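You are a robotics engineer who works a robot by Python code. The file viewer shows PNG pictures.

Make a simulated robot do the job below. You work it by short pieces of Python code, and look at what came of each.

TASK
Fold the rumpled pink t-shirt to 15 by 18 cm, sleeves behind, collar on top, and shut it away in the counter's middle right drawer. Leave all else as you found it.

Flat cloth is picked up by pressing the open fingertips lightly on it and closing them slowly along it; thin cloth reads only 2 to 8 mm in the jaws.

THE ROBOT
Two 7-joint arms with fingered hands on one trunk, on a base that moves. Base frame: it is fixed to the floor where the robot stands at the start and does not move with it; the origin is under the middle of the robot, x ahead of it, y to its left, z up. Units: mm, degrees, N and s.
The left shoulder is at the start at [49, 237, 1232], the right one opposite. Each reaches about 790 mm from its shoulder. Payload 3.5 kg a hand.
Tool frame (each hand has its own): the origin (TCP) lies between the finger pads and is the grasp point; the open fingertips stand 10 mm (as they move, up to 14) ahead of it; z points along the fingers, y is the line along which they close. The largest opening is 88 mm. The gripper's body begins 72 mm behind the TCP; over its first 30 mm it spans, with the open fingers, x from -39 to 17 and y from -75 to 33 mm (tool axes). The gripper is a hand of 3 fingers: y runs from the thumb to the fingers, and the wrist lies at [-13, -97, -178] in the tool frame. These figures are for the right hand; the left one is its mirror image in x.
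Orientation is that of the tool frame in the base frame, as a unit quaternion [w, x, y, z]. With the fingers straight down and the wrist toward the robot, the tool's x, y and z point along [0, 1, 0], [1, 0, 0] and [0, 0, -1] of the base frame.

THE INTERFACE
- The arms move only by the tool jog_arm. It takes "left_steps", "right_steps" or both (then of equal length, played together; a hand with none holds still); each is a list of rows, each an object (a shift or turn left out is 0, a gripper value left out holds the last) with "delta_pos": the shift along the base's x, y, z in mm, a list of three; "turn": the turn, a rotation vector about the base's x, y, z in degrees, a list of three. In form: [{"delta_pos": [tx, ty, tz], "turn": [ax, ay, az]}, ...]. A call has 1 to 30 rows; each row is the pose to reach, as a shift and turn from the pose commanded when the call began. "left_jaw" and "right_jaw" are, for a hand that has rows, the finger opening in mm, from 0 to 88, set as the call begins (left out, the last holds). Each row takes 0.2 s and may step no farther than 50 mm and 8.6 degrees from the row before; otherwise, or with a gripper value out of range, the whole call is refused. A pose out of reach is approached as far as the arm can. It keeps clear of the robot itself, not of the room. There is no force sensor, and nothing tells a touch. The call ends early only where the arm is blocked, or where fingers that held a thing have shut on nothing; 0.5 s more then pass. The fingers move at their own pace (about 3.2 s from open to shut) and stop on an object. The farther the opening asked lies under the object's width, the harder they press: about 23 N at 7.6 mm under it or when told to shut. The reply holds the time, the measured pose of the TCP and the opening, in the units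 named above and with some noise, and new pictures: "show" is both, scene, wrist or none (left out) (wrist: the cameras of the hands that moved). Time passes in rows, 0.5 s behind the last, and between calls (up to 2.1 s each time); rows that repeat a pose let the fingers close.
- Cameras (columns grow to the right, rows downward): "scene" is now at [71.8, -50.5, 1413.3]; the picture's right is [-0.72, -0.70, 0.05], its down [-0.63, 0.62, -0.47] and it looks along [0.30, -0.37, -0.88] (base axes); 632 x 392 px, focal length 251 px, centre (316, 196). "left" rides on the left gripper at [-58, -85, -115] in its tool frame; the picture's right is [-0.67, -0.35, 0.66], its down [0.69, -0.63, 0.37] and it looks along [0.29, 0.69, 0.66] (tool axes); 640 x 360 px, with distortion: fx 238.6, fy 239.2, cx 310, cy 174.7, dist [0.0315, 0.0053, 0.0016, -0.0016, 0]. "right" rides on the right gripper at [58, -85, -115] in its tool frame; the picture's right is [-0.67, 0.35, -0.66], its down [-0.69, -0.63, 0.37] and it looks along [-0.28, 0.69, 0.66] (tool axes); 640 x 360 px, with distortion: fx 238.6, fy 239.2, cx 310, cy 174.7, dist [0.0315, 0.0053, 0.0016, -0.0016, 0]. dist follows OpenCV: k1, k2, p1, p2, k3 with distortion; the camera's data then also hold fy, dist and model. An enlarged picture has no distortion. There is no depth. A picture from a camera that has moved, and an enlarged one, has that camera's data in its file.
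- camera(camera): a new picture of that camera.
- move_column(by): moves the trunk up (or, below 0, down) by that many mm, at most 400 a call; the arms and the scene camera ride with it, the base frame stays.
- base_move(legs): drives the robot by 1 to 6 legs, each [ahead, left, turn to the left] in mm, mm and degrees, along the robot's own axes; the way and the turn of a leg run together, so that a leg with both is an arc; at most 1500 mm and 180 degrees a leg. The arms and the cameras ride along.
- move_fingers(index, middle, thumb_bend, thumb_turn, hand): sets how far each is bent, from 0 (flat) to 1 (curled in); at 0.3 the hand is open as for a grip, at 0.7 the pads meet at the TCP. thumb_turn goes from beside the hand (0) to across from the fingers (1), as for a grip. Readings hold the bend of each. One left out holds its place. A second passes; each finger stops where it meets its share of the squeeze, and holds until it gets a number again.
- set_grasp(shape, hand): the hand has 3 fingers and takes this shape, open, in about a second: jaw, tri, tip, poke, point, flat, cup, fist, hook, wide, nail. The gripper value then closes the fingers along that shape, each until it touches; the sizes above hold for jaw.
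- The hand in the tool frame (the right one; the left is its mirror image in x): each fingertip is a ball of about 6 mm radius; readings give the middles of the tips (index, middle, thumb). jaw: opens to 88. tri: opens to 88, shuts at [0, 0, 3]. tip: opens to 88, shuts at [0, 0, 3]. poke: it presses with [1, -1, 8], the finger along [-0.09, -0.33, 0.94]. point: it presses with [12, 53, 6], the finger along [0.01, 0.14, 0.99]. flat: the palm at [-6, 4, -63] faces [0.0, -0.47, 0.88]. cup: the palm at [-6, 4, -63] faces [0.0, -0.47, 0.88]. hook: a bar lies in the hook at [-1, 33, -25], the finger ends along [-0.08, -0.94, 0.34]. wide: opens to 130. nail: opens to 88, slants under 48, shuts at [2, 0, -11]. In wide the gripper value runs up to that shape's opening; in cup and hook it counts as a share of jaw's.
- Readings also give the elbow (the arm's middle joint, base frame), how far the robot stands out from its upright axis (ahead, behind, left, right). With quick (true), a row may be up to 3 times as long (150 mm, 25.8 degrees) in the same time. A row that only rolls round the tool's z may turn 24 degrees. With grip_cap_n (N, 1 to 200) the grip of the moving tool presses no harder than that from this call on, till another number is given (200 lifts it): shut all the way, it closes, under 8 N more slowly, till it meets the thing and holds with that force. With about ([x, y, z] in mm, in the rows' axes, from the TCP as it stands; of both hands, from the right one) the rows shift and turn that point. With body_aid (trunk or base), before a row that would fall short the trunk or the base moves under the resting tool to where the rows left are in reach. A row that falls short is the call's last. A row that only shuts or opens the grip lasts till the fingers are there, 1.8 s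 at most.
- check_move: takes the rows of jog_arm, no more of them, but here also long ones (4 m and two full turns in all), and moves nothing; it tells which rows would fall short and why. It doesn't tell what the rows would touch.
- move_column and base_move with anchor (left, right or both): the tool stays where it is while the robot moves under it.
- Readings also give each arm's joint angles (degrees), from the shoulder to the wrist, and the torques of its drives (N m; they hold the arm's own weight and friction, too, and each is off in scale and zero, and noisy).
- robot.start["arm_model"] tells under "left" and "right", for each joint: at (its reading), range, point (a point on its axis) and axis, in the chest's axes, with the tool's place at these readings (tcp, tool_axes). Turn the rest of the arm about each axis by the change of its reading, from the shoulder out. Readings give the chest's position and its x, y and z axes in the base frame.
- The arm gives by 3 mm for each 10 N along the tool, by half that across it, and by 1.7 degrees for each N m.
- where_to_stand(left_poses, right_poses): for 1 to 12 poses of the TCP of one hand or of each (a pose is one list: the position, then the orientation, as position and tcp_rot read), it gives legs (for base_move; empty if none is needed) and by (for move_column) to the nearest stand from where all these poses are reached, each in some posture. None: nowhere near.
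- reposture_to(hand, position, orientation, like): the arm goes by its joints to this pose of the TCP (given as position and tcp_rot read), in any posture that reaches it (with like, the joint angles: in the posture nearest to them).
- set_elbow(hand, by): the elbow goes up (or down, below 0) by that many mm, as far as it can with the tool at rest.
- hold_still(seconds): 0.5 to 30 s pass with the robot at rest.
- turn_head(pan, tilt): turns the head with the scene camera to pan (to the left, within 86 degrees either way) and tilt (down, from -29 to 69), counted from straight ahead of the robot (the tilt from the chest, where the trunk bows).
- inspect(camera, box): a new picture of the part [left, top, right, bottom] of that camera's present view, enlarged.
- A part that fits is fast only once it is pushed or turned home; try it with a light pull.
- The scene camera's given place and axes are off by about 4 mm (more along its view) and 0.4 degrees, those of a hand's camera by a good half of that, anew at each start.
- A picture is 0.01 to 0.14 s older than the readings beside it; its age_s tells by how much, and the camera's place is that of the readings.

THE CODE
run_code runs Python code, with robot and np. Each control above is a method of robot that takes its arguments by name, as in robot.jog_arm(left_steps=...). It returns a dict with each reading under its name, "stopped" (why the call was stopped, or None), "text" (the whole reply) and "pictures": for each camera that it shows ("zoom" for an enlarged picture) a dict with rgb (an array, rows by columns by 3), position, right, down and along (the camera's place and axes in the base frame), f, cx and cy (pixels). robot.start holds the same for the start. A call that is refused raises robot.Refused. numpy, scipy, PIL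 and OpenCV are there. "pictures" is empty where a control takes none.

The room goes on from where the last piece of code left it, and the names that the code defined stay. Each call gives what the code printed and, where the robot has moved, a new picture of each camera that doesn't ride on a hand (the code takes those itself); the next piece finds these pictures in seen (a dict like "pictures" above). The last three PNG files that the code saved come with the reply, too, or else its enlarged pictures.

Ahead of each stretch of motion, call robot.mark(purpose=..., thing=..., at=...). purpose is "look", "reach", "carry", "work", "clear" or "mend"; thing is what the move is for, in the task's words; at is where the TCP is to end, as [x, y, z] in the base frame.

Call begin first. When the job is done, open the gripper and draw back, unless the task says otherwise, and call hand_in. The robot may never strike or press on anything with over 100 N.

Request:
begin()

```text
The code runs in /workdir/runs/start0.
time: 0.0
left_position: [401.2, -55.1, 982.0]
left_tcp_rot: [-0.001, 0.707, 0.707, 0.001]
left_grip_width: 87.8
left_shape: jaw
left_bend: [0.3, 0.3, 0.3, 0.97]
left_fingertips: [[-5.0, 49.1, 2.3], [9.3, 50.6, 2.8], [0.5, -50.5, 1.0]]
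left_joint angles: [65.4, 15.6, -63.7, 110.1, 79.3, -137.6, 139.2]
left_joint torques: [11.38, 0.8, 4.24, 2.32, -0.4, -0.2, 0.12]
left_elbow: [319.0, 237.0, 1095.0]
right_position: [232.3, -251.8, 741.7]
right_tcp_rot: [-0.001, 0.707, 0.707, 0.0]
right_grip_width: 87.8
right_shape: jaw
right_bend: [0.3, 0.3, 0.3, 0.97]
right_fingertips: [[4.8, 49.2, 1.9], [-8.4, 49.7, 3.0], [-0.3, -50.3, 1.6]]
right_joint angles: [-31.1, 27.5, -19.7, 124.2, 10.4, -56.2, 44.4]
right_joint torques: [-1.86, 2.99, 1.71, 4.44, -0.22, 0.15, 0.13]
right_elbow: [-127.0, -361.0, 990.0]
trunk travel left (down, up): [-299.0, 156.0]
robot x, y, heading: [-0.5, 3.9, -0.1]
stands out: [460.0, 230.0, 310.0, 430.0]
chest position: [-8.8, -1.2, 1223.3]
chest axes: [[0.9978, 0.0001, -0.0669], [0.0, 1.0, 0.001], [0.0669, -0.001, 0.9978]]
head pan, tilt: [-45.8, 59.0]
at 0 s; pictures: scene
```

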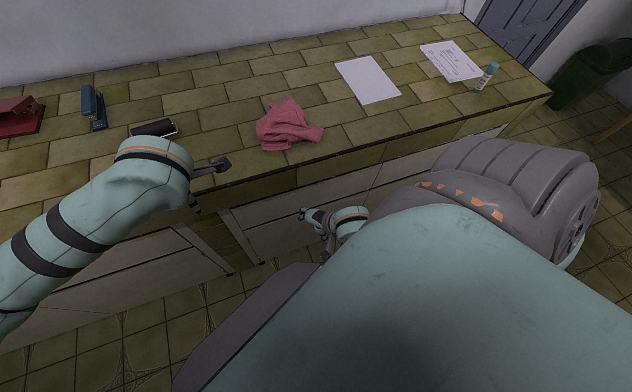

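```python
import numpy as np, cv2
from PIL import Image
print(robot.start.keys())
for k,v in robot.start.items():
    if k not in('pictures','text'): print(k, v)
p=robot.start['pictures']['scene']
print({k:v for k,v in p.items() if k!='rgb'})
Image.fromarray(p['rgb']).resize((1580,980),Image.LANCZOS).save('s0.png')
r=robot.inspect(camera='scene',box=[235,80,345,170])
Image.fromarray(r['pictures']['zoom']['rgb']).save('z0.png')
print({k:v for k,v in r['pictures']['zoom'].items() if k!='rgb'}, r['pictures']['zoom']['rgb'].shape)
r=robot.inspect(camera='scene',box=[160,100,500,310])
Image.fromarray(r['pictures']['zoom']['rgb']).save('z1.png')
```

```text
dict_keys(['stopped', 'text', 'time', 'left_position', 'left_tcp_rot', 'left_grip_width', 'left_shape', 'left_bend', 'left_fingertips', 'left_joint angles', 'left_joint torques', 'left_elbow', 'right_position', 'right_tcp_rot', 'right_grip_width', 'right_shape', 'right_bend', 'right_fingertips', 'right_joint angles', 'right_joint torques', 'right_elbow', 'trunk travel left (down, up)', 'robot x, y, heading', 'stands out', 'chest position', 'chest axes', 'head pan, tilt', 'pictures', 'arm_model'])
stopped None
time 0.0
left_position [401.2, -55.1, 982.0]
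left_tcp_rot [-0.001, 0.707, 0.707, 0.001]
left_grip_width 87.8
left_shape jaw
left_bend [0.3, 0.3, 0.3, 0.97]
left_fingertips [[-5.0, 49.1, 2.3], [9.3, 50.6, 2.8], [0.5, -50.5, 1.0]]
left_joint angles [65.4, 15.6, -63.7, 110.1, 79.3, -137.6, 139.2]
left_joint torques [11.38, 0.8, 4.24, 2.32, -0.4, -0.2, 0.12]
left_elbow [319.0, 237.0, 1095.0]
right_position [232.3, -251.8, 741.7]
right_tcp_rot [-0.001, 0.707, 0.707, 0.0]
right_grip_width 87.8
right_shape jaw
right_bend [0.3, 0.3, 0.3, 0.97]
right_fingertips [[4.8, 49.2, 1.9], [-8.4, 49.7, 3.0], [-0.3, -50.3, 1.6]]
right_joint angles [-31.1, 27.5, -19.7, 124.2, 10.4, -56.2, 44.4]
right_joint torques [-1.86, 2.99, 1.71, 4.44, -0.22, 0.15, 0.13]
right_elbow [-127.0, -361.0, 990.0]
trunk travel left (down, up) [-299.0, 156.0]
robot x, y, heading [-0.5, 3.9, -0.1]
stands out [460.0, 230.0, 310.0, 430.0]
chest position [-8.8, -1.2, 1223.3]
chest axes [[0.9978, 0.0001, -0.0669], [0.0, 1.0, 0.001], [0.0669, -0.001, 0.9978]]
head pan, tilt [-45.8, 59.0]
arm_model {'left': {'at': [65.44, 15.56, -63.73, 110.09, 79.32, -137.63, 139.25], 'range': [[-66.0, 170.0], [-23.0, 147.0], [-147.0, 147.0], [2.0, 144.0], [-164.0, 164.0], [-164.0, 164.0], [-172.0, 172.0]], 'point': [[38.6, 174.2, 1.0], [56.7, 238.1, 12.0], [138.9, 246.7, -24.5], [335.3, 238.5, -106.0], [346.8, 144.4, -91.7], [315.3, -40.6, -40.8], [351.3, -40.6, -82.4]], 'axis': [[0.0003, -0.9556, -0.2946], [0.4146, -0.268, 0.8696], [-0.9096, -0.0952, 0.4044], [-0.3831, -0.184, -0.9052], [0.1617, 0.9515, -0.2619], [-0.7545, 0.6563, 0.0087], [-0.6542, 0.0001, 0.7563]], 'slides': [False, False, False, False, False, False, False], 'tcp': [423.9, -53.3, -211.7], 'tool_axes': [[0.0004, 1.0, 0.0003], [0.9977, -0.0004, 0.0673], [0.0673, 0.0003, -0.9977]]}, 'right': {'at': [-31.08, 27.48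, -19.73, 124.21, 10.39, -56.17, 44.41], 'range': [[-66.0, 170.0], [-23.0, 147.0], [-147.0, 147.0], [2.0, 144.0], [-164.0, 164.0], [-164.0, 164.0], [-172.0, 172.0]], 'point': [[38.6, -171.8, 1.3], [28.3, -238.4, 4.1], [-17.5, -276.4, -63.9], [-102.0, -360.4, -240.2], [-16.7, -334.3, -275.6], [163.4, -263.0, -291.5], [199.3, -263.0, -333.2]], 'axis': [[-0.0004, -0.9551, 0.2964], [-0.857, 0.1531, 0.4921], [-0.5071, -0.4204, -0.7524], [0.3755, -0.8935, 0.2461], [0.9267, 0.3668, -0.0822], [0.786, -0.618, 0.0176], [0.6533, -0.0001, -0.7571]], 'slides': [False, False, False, False, False, False, False], 'tcp': [271.8, -250.4, -462.6], 'tool_axes': [[-0.0007, 1.0, -0.0007], [0.9978, 0.0008, 0.0661], [0.0661, -0.0007, -0.9978]]}}
{'position': array([  71.8,  -50.5, 1413.3]), 'right': array([-0.7159, -0.6966,  0.0473]), 'down': array([-0.63  ,  0.6152, -0.4739]), 'along': array([ 0.301 , -0.3691, -0.8793]), 'f': 251.3, 'cx': 316.0, 'cy': 196.0, 'age_s': 0.015}
{'position': array([  71.8,  -50.5, 1413.3]), 'right': array([-0.7159, -0.6966,  0.0473]), 'down': array([-0.63  ,  0.6152, -0.4739]), 'along': array([ 0.301 , -0.3691, -0.8793]), 'f': 1094.5, 'cx': 429.2, 'cy': 505.2, 'age_s': 0.015} (392, 632, 3)
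at 0 s; pictures: s0.png, z0.png, z1.png
```

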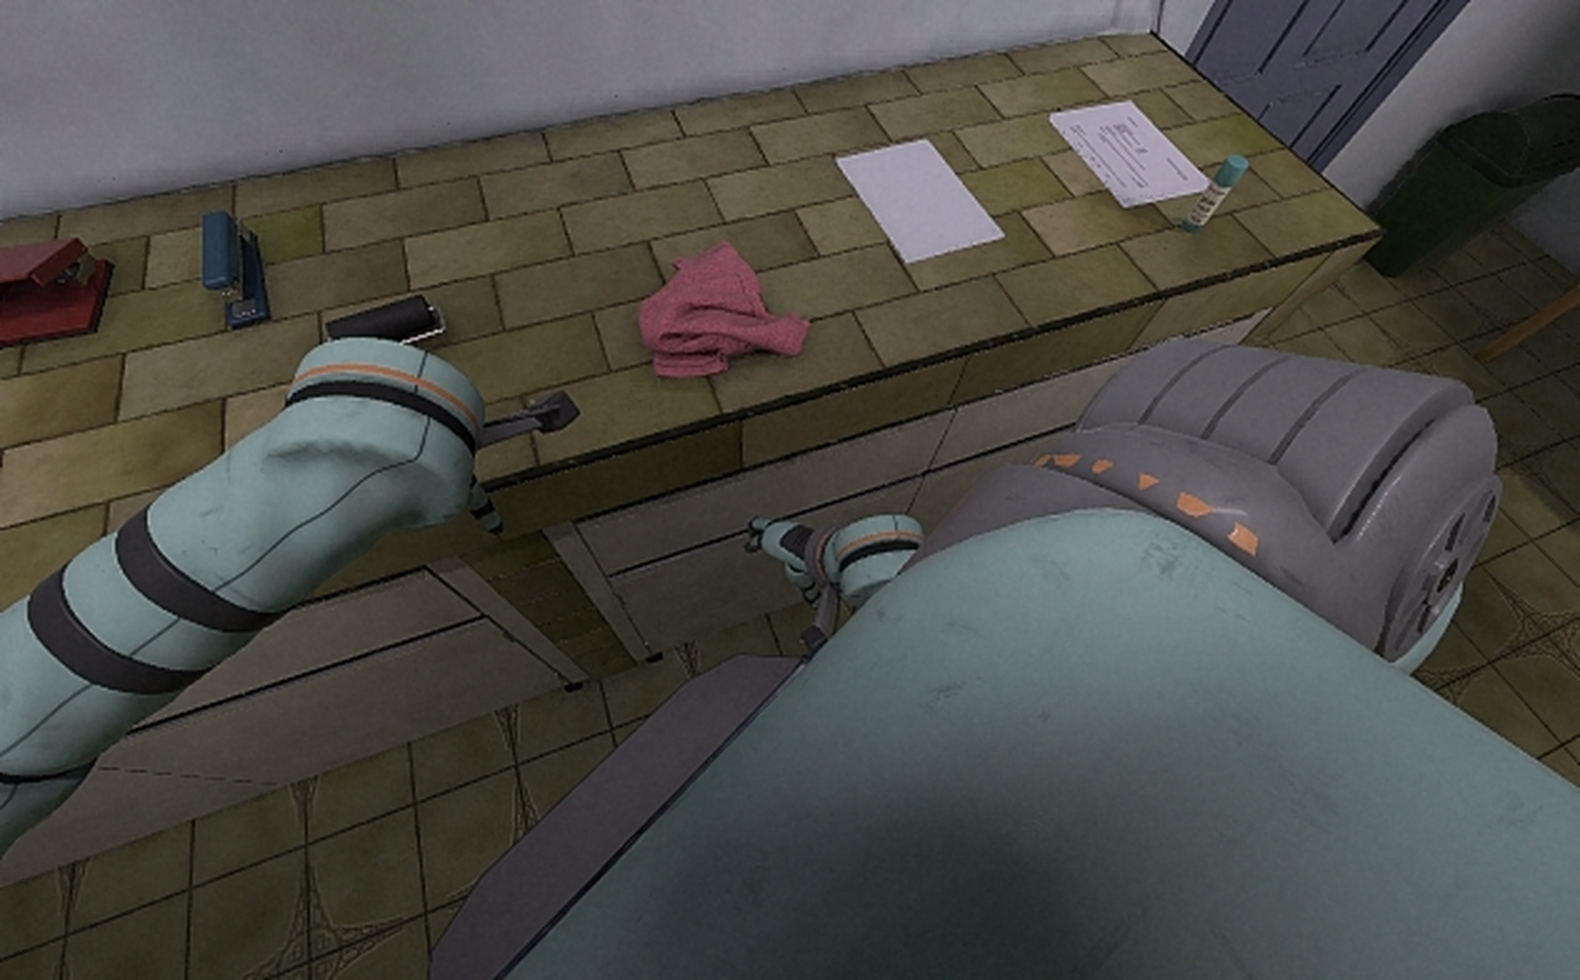

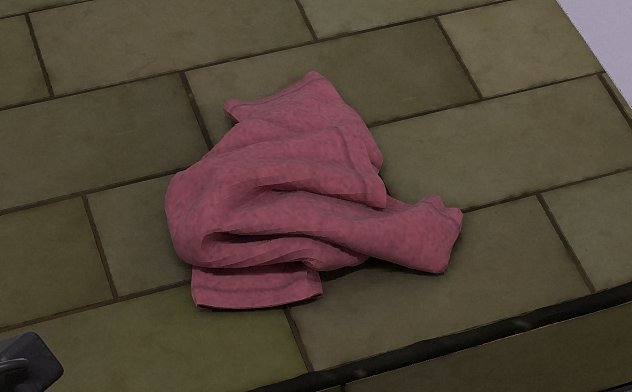

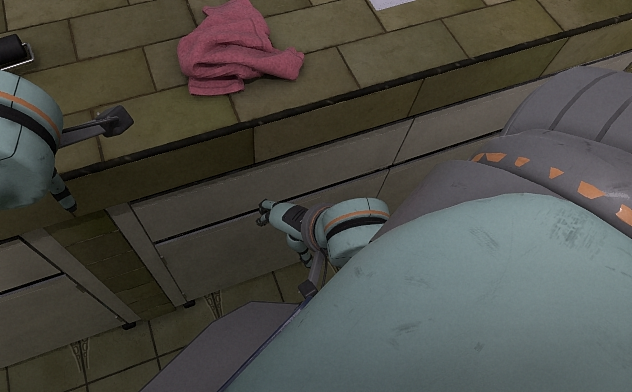

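```python
import json, pickle
from scipy.spatial.transform import Rotation as Rot
def save(p,name,s=2,gain=1.0):
    im=np.clip(p['rgb'].astype(float)*gain,0,255).astype(np.uint8)
    im=Image.fromarray(im)
    im.resize((int(im.width*s),int(im.height*s)),Image.LANCZOS).save(name)
def meta(p): return {k:v for k,v in p.items() if k!='rgb'}
S0=robot.start['pictures']['scene']
L0=robot.camera(camera='left')['pictures']['left']
R0=robot.camera(camera='right')['pictures']['right']
save(L0,'l0.png',2,1.3);save(R0,'r0.png',2,1.3)
print(meta(L0),meta(R0))
```

```text
{'position': array([ 316.1, -112.7, 1096.9]), 'right': array([-0.3498, -0.6691, -0.6557]), 'down': array([-0.6298,  0.6862, -0.3643]), 'along': array([ 0.6936,  0.2855, -0.6614]), 'f': 238.6, 'cx': 310.0, 'cy': 174.7, 'fy': 239.2, 'dist': array([ 0.0315,  0.0053,  0.0016, -0.0016,  0.    ]), 'model': 'radial', 'age_s': 0.028} {'position': array([ 146.8, -194.4,  856.9]), 'right': array([ 0.3509, -0.6695,  0.6547]), 'down': array([-0.6299, -0.6861, -0.364 ]), 'along': array([ 0.6928, -0.2847, -0.6625]), 'f': 238.6, 'cx': 310.0, 'cy': 174.7, 'fy': 239.2, 'dist': array([ 0.0315,  0.0053,  0.0016, -0.0016,  0.    ]), 'model': 'radial', 'age_s': 0.033}
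at 0 s; pictures: l0.png, r0.png
```

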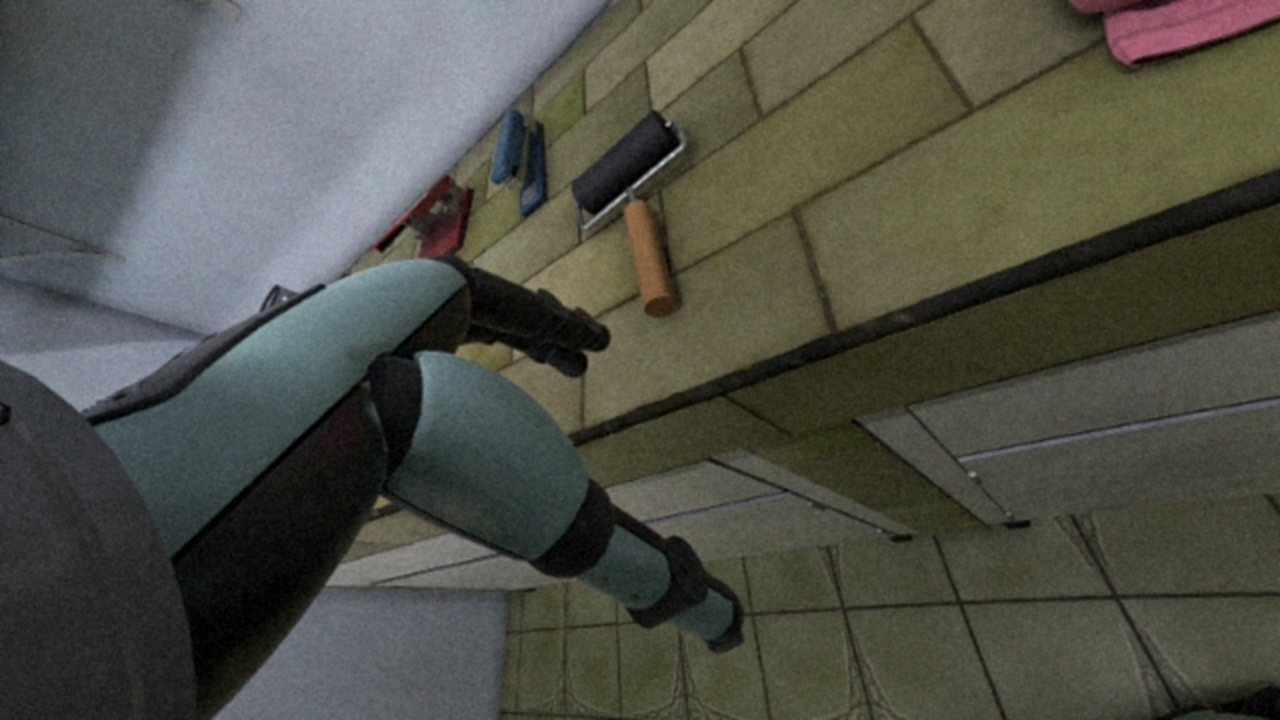

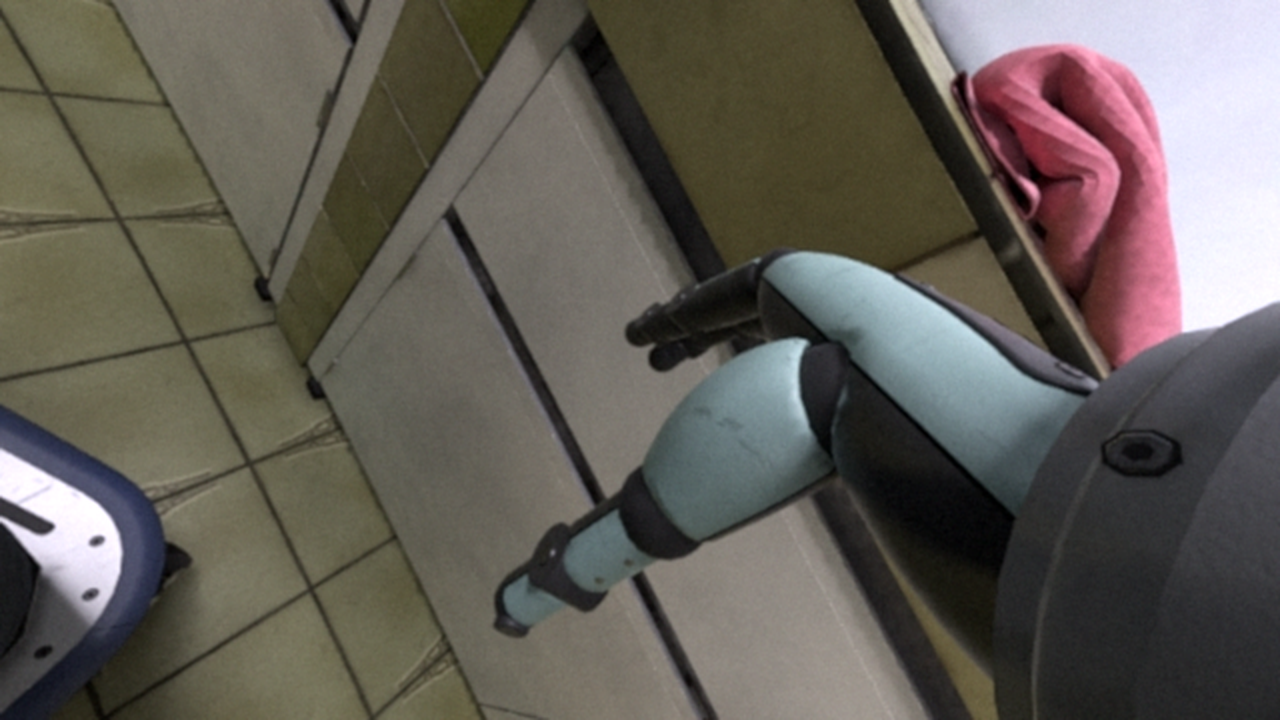

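```python
def ray(p,u,v):
    if 'dist' in p and p.get('dist') is not None and np.any(p['dist']):
        K=np.array([[p['f'],0,p['cx']],[0,p.get('fy',p['f']),p['cy']],[0,0,1]])
        x,y=cv2.undistortPoints(np.array([[[u,v]]],float),K,np.array(p['dist'],float))[0,0]
    else:
        x=(u-p['cx'])/p['f'];y=(v-p['cy'])/p.get('fy',p['f'])
    d=np.array(p['along'])+x*np.array(p['right'])+y*np.array(p['down'])
    return np.array(p['position'],float),d/np.linalg.norm(d)
def onz(p,u,v,z):
    o,d=ray(p,u,v);return o+d*(z-o[2])/d[2]
def onplane(p,u,v,pt,n):
    o,d=ray(p,u,v);n=np.array(n,float);return o+d*((np.array(pt)-o)@n)/(d@n)
def tri(*obs):
    A=np.zeros((3,3));b=np.zeros(3);rs=[]
    for p,u,v in obs:
        o,d=ray(p,u,v);M=np.eye(3)-np.outer(d,d);A+=M;b+=M@o;rs.append((o,M))
    X=np.linalg.solve(A,b)
    return X.round(1),[round(float(np.linalg.norm(M@(X-o))),1) for o,M in rs]
def proj(p,X):
    X=np.atleast_2d(np.array(X,float))-np.array(p['position'])
    c=np.stack([X@p['right'],X@p['down'],X@p['along']],1)
    x=c[:,0]/c[:,2];y=c[:,1]/c[:,2]
    if 'dist' in p and p.get('dist') is not None and np.any(p['dist']):
        k1,k2,p1,p2,k3=p['dist'];r2=x*x+y*y;rad=1+k1*r2+k2*r2**2+k3*r2**3
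        x,y=x*rad+2*p1*x*y+p2*(r2+2*x*x),y*rad+p1*(r2+2*y*y)+2*p2*x*y
    return np.stack([p['f']*x+p['cx'],p.get('fy',p['f'])*y+p['cy']],1)
Z0=robot.inspect(camera='scene',box=[235,80,345,170])['pictures']['zoom']
print('sleeve corner',tri((Z0,197,305),(L0,1128/2,65/2)))
print('tile joint',tri((Z0,116,298),(L0,972/2,108/2)))
print('tile joint2',tri((Z0,85,195),(L0,913/2,15/2)))
print('cab corner foot',tri((S0,655/2.5,657/2.5),(L0,1017/2,524/2),(R0,315/2,388/2)))
print('cab2 corner foot',tri((S0,574/2.5,686/2.5),(L0,902/2,538/2),(R0,263/2,290/2)))
print('drawer gap left',tri((S0,608/2.5,577/2.5),(L0,958/2,459/2),(R0,450/2,212/2)))
print('drawer top left',tri((S0,574/2.5,521/2.5),(L0,908/2,405/2)))
print('apron joint top',tri((S0,741/2.5,420/2.5),(R0,980/2,232/2)))
```

```text
sleeve corner (array([ 466.6, -282.6,  855. ]), [0.3, 0.3])
tile joint (array([ 509.8, -251. ,  850.9]), [0.2, 0.2])
tile joint2 (array([ 591.6, -289.4,  853.3]), [0.5, 0.5])
cab corner foot (array([ 470.6, -127.9,    7.3]), [0.9, 3.4, 3.7])
cab2 corner foot (array([544.9,  33.6,   3.4]), [0.6, 3.3, 3.1])
drawer gap left (array([ 465.3, -128. ,  519.1]), [1.1, 2.4, 3.5])
drawer top left (array([ 452.8, -124.2,  734.5]), [0.4, 0.4])
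apron joint top (array([ 366.9, -316.2,  839.2]), [0.6, 0.6])
at 0 s; pictures: 006_zoom.png
```

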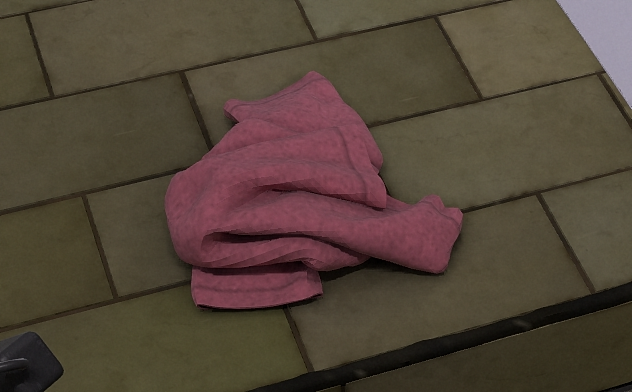

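```python
ZT=851
for n,(u,v) in dict(edgeL=(495,480),edgeR=(1381,231),backR=(1152,33),backL=(0,221),paper1=(837,157),paper2=(927,140),paper3=(1004,236),paper4=(906,262),glue=(1190,228),stapler=(248,323),roller=(443,330),edge2=(740,409)).items():
    print(n,onz(S0,u/2.5,v/2.5,ZT).round(0))
print('roller handle',onz(L0,660/2,312/2,ZT+8), onz(L0,688/2,143/2,ZT+10))
def topmap(p,org,ex,ey,ar,br,z,s=1.0):
    # image: columns along ex (a), rows along -ey (b top = far)
    a=np.arange(ar[0],ar[1],1/s);b=np.arange(br[1],br[0],-1/s)
    A,B=np.meshgrid(a,b)
    X=np.array(org)[None,:]+A.reshape(-1,1)*np.array(ex)[None,:]+B.reshape(-1,1)*np.array(ey)[None,:]
    X[:,2]=z
    uv=proj(p,X).reshape(A.shape+(2,)).astype(np.float32)
    front=((X-np.array(p['position']))@p['along']>0).reshape(A.shape)
    im=cv2.remap(p['rgb'],uv[...,0],uv[...,1],cv2.INTER_CUBIC)
    im[~front]=0
    return im
def grid(im,ar,br,s,step=100,col=(255,255,0)):
    im=np.ascontiguousarray(im.copy());ov=im.copy()
    for a in range(int(np.ceil(ar[0]/step))*step,int(ar[1]),step):
        x=int(round((a-ar[0])*s));cv2.line(ov,(x,0),(x,im.shape[0]),col,1)
    for b in range(int(np.ceil(br[0]/step))*step,int(br[1])+1,step):
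        y=int(round((br[1]-b)*s));cv2.line(ov,(0,y),(im.shape[1],y),col,1)
    im=cv2.addWeighted(ov,0.3,im,0.7,0)
    for a in range(int(np.ceil(ar[0]/step))*step,int(ar[1]),step):
        x=int(round((a-ar[0])*s));cv2.putText(im,str(a),(x+2,12),0,0.4,col,1)
    for b in range(int(np.ceil(br[0]/step))*step,int(br[1])+1,step):
        y=int(round((br[1]-b)*s));cv2.putText(im,str(b),(2,y-2),0,0.4,col,1)
    return im
e1=onz(S0,495/2.5,480/2.5,ZT);e2=onz(S0,1381/2.5,231/2.5,ZT)
d=(e2-e1);d/=np.linalg.norm(d);print(d,np.degrees(np.arctan2(d[1],d[0]))+90)
EA=d;EB=np.array([-d[1],d[0],0]);print(EB, e1@EB, e1@EA,e2@EA)
ar=(-600,1500);br=(200,1200)
im=topmap(S0,[0,0,0],EA,EB,ar,br,ZT,0.7)
Image.fromarray(grid((im*1.3).clip(0,255).astype(np.uint8),ar,br,0.7)).save('map.png')
```

```text
edgeL [479. -83. 851.]
edgeR [  -27. -1174.   851.]
backR [  456. -1400.   851.]
backL [1196.  136.  851.]
paper1 [ 595. -723.  851.]
paper2 [ 533. -853.  851.]
paper3 [ 333. -766.  851.]
paper4 [ 392. -631.  851.]
glue [ 165. -973.  851.]
stapler [841.  -2. 851.]
roller [ 686. -152.  851.]
edge2 [ 372. -319.  851.]
roller handle [562.8644816  -51.92581949 859.        ] [ 676.81228054 -153.90034557  861.        ]
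[-0.42080224 -0.9071524   0.        ] -24.885246778156585
[ 0.9071524  -0.42080224  0.        ] 469.3734556750806 -126.14504560619918 1076.8143368713686
at 0 s; pictures: map.png
```

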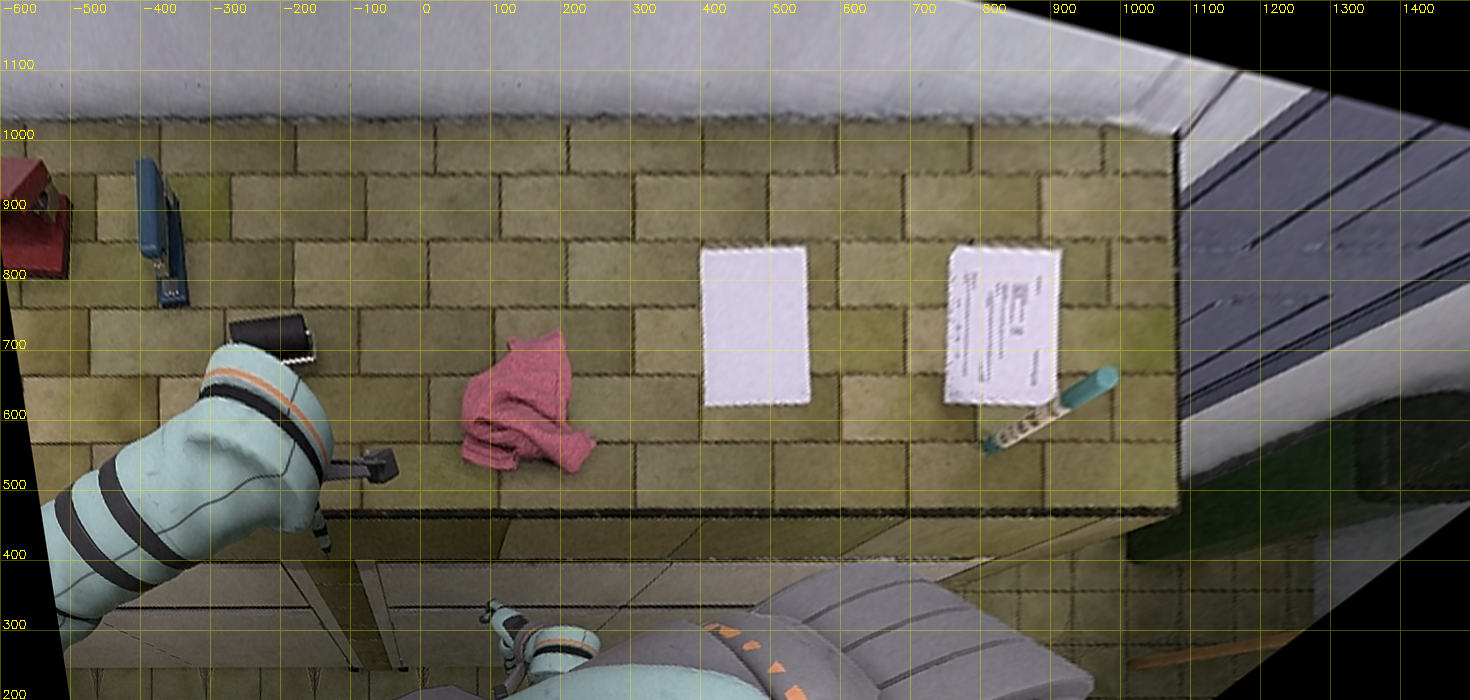

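```python
def W(a,b,z): return a*EA+b*EB+np.array([0,0,z],float)
def C(X): X=np.array(X,float); return np.array([X@EA,X@EB,X[2]])
def frontmap(p,b,ar,zr,s=1.0):
    a=np.arange(ar[0],ar[1],1/s);z=np.arange(zr[1],zr[0],-1/s)
    A,Z=np.meshgrid(a,z)
    X=A.reshape(-1,1)*EA[None]+b*EB[None]+Z.reshape(-1,1)*np.array([[0,0,1.]])
    uv=proj(p,X).reshape(A.shape+(2,)).astype(np.float32)
    front=((X-np.array(p['position']))@p['along']>0).reshape(A.shape)
    im=cv2.remap(p['rgb'],uv[...,0],uv[...,1],cv2.INTER_CUBIC);im[~front]=0
    return im
def gain(im,g): return (im.astype(float)*g).clip(0,255).astype(np.uint8)
ar=(-1500,1300);zr=(0,900)
ims=[grid(gain(frontmap(p,470,ar,zr,0.5),1.5),ar,zr,0.5) for p in (S0,L0,R0)]
Image.fromarray(np.vstack(ims)).save('front.png')
```

```text
at 0 s; pictures: front.png
```

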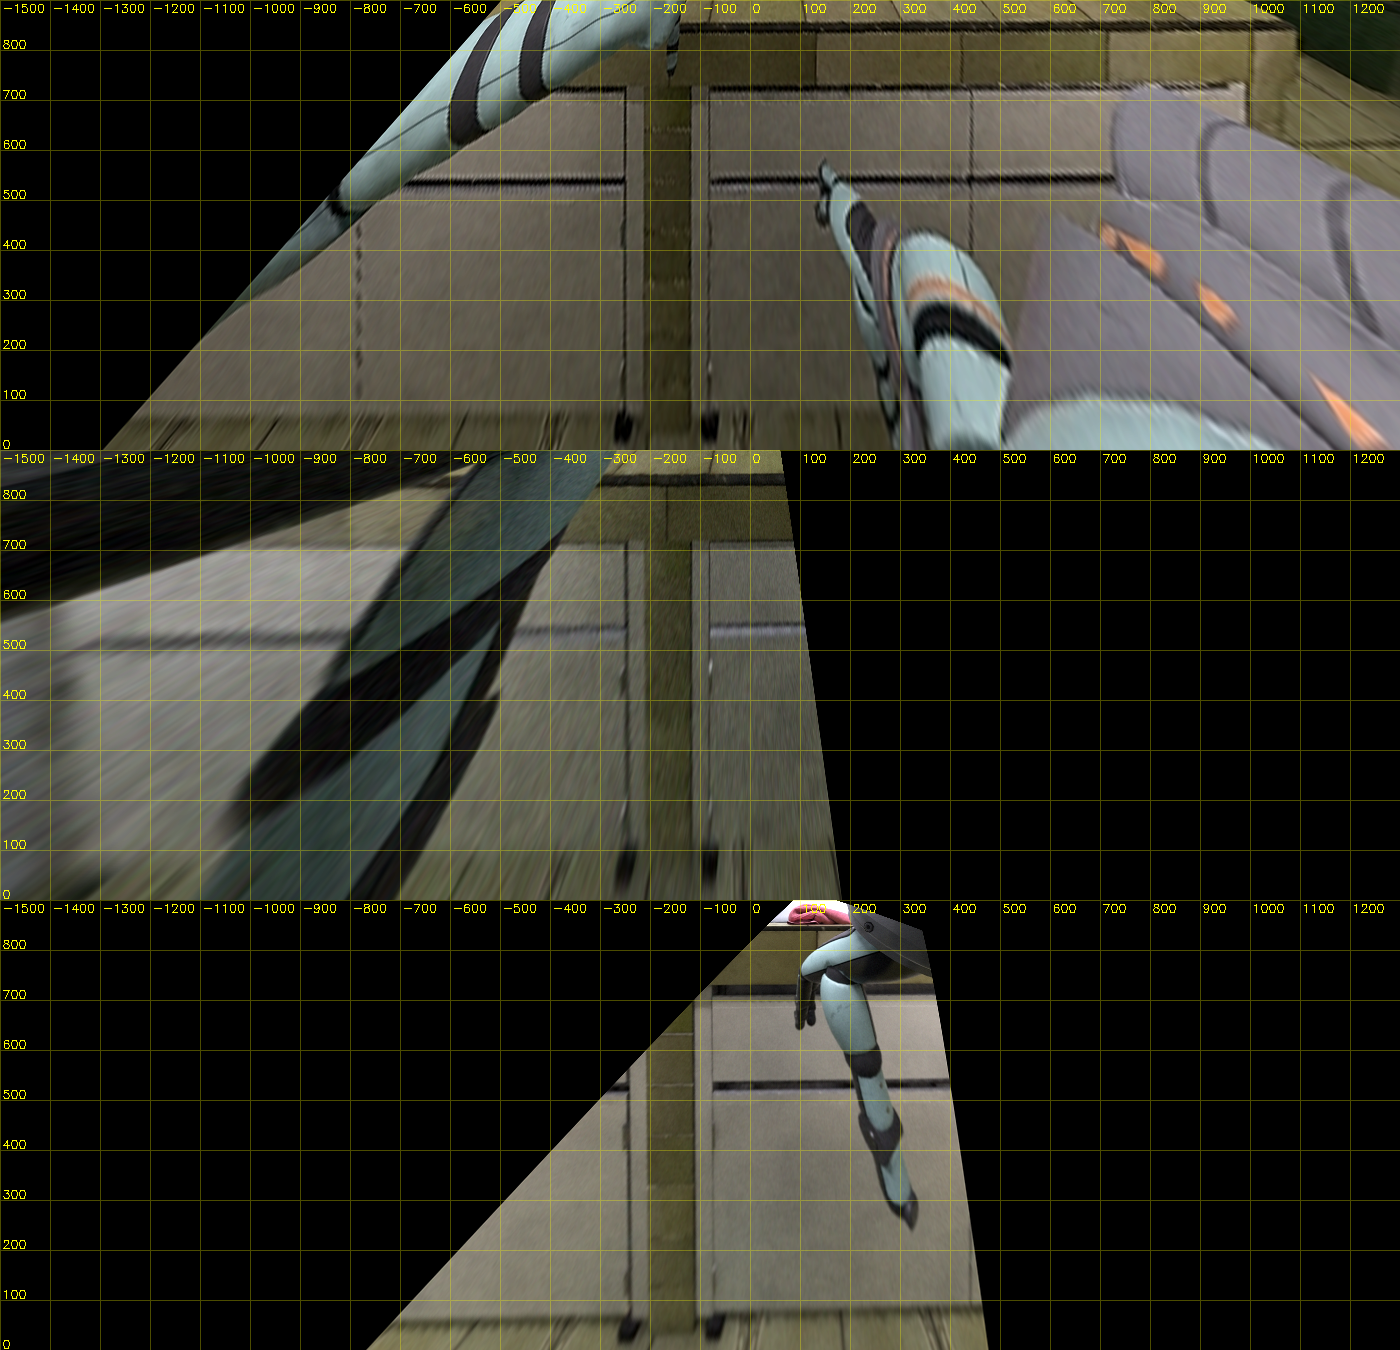

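```python
za=robot.inspect(camera='right',box=[240,0,400,120])['pictures']['zoom'];save(za,'a.png',2,1.5)
zb=robot.inspect(camera='right',box=[190,70,300,150])['pictures']['zoom'];save(zb,'b.png',2,1.5)
zc=robot.inspect(camera='scene',box=[205,170,310,245])['pictures']['zoom'];save(zc,'c.png',2,1.8)
```

```text
at 0 s; pictures: a.png, b.png, c.png
```

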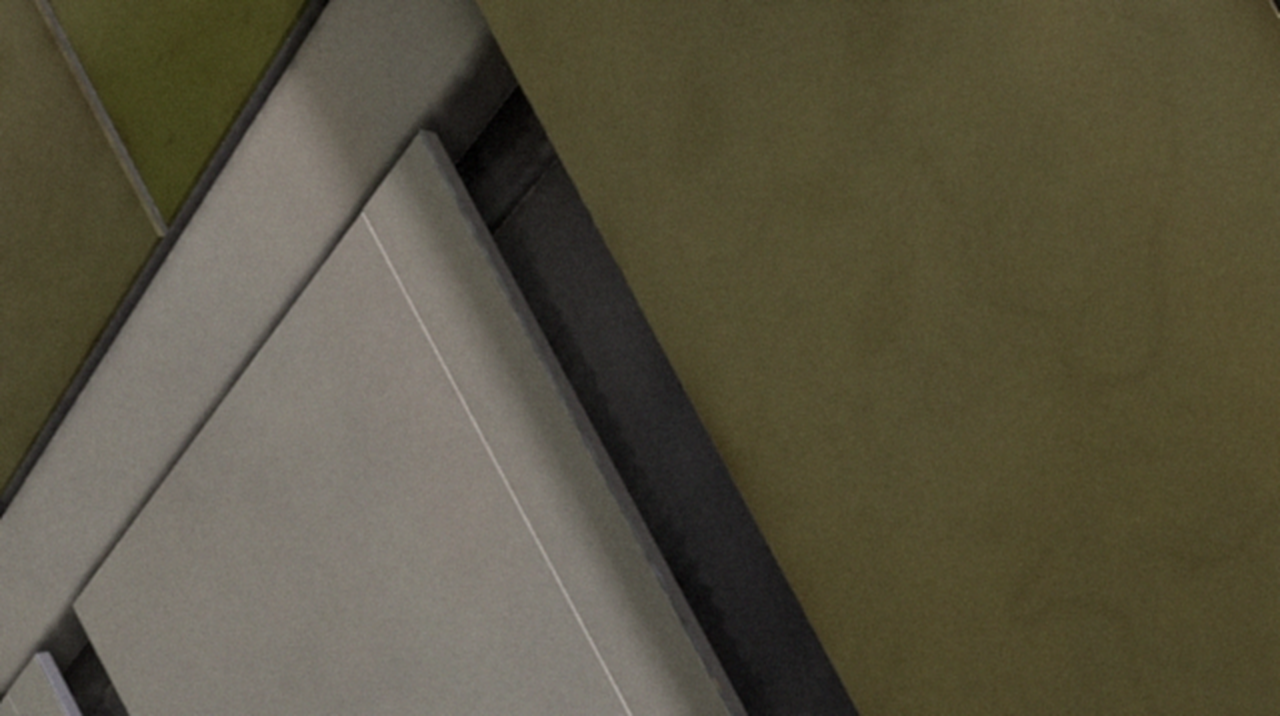

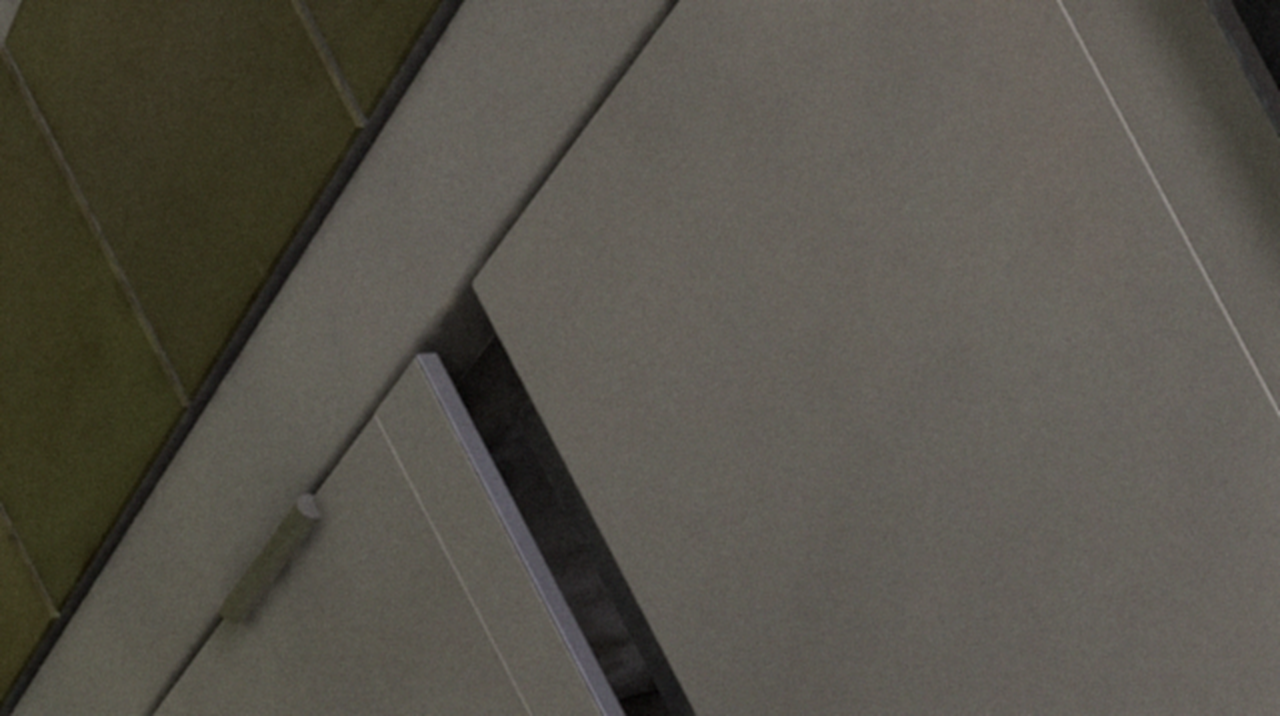

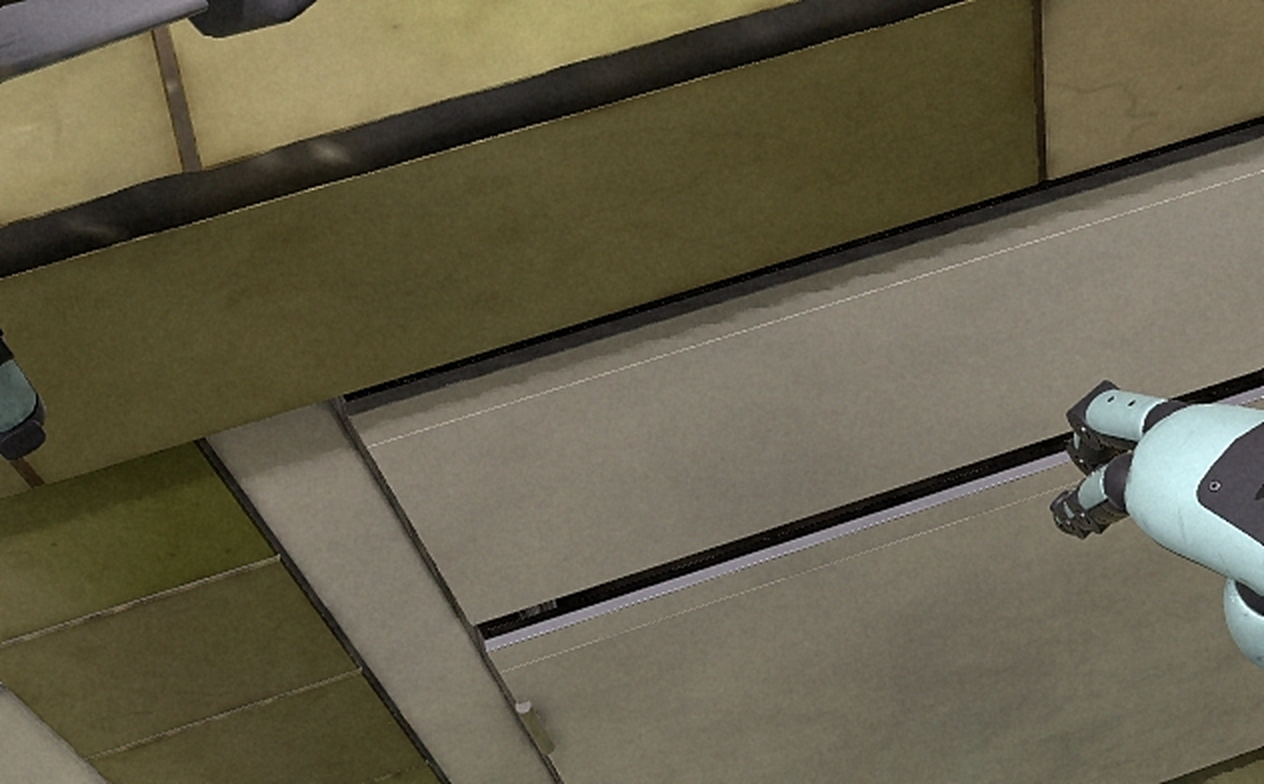

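```python
def ctri(*o):
    X,e=tri(*o);return C(X).round(1),e
print('lip top L',ctri((za,422/2,128/2),(zc,348/2,415/2)))
print('lip bot L',ctri((za,362/2,213/2),(zc,369/2,445/2)))
print('dr bot L',ctri((zb,473/2,284/2),(zc,479/2,625/2)))
print('door lip',ctri((zb,417/2,354/2),(zc,487/2,650/2)))
print('door lip bot',ctri((zb,376/2,416/2),(zc,501/2,671/2)))
print('hinge',ctri((zb,308/2,506/2),(zc,523/2,708/2)))
def lineplane(p,u1,v1,u2,v2):
    o,d1=ray(p,u1,v1);_,d2=ray(p,u2,v2);n=np.cross(d1,d2);return o,n/np.linalg.norm(n)
def line_at(obs,a):
    A=[EA];b=[a]
    for ob in obs:
        o,n=lineplane(*ob);A.append(n);b.append(n@o)
    return C(np.linalg.lstsq(np.array(A),np.array(b),rcond=None)[0]).round(1)
for a in (-50,100):
    print('apron bottom',line_at([(za,471/2,0,860/2,716/2),(zc,0,496/2,1264/2,116/2)],a))
    print('lip front top',line_at([(za,422/2,128/2,730/2,716/2),(zc,348/2,416/2,1264/2,137/2)],a))
    print('lip back top',line_at([(za,436/2,132/2,748/2,716/2),(zc,345/2,404/2,1264/2,125/2)],a))
    print('white line',line_at([(za,362/2,213/2,632/2,716/2),(zc,369/2,445/2,1264/2,171/2)],a))
zs=robot.inspect(camera='scene',box=[245,90,335,158])['pictures']['zoom'];save(zs,'a.png',2.4,1.6)
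zr_=robot.inspect(camera='right',box=[460,10,620,200])['pictures']['zoom'];save(zr_,'b.png',2,1.2)
```

```text
lip top L (array([-80.8, 475.2, 704.5]), [0.8, 0.8])
lip bot L (array([-80.3, 475.9, 681.3]), [0.6, 0.6])
dr bot L (array([-78.5, 474.5, 532.4]), [1.1, 1.1])
door lip (array([-81.2, 477.3, 502.7]), [1.2, 1.2])
door lip bot (array([-80.7, 477.6, 479.6]), [1.4, 1.4])
hinge (array([-79.9, 475.9, 443.3]), [1.8, 1.8])
apron bottom [-50.  466.3 732.9]
lip front top [-50.  473.5 706.1]
lip back top [-50.  477.3 706.6]
white line [-50.  474.4 683.1]
apron bottom [100.  464.8 735.3]
lip front top [100.  474.1 705.4]
lip back top [100.  476.9 707.8]
white line [100.  473.  685.8]
at 0 s; pictures: a.png, b.png
```

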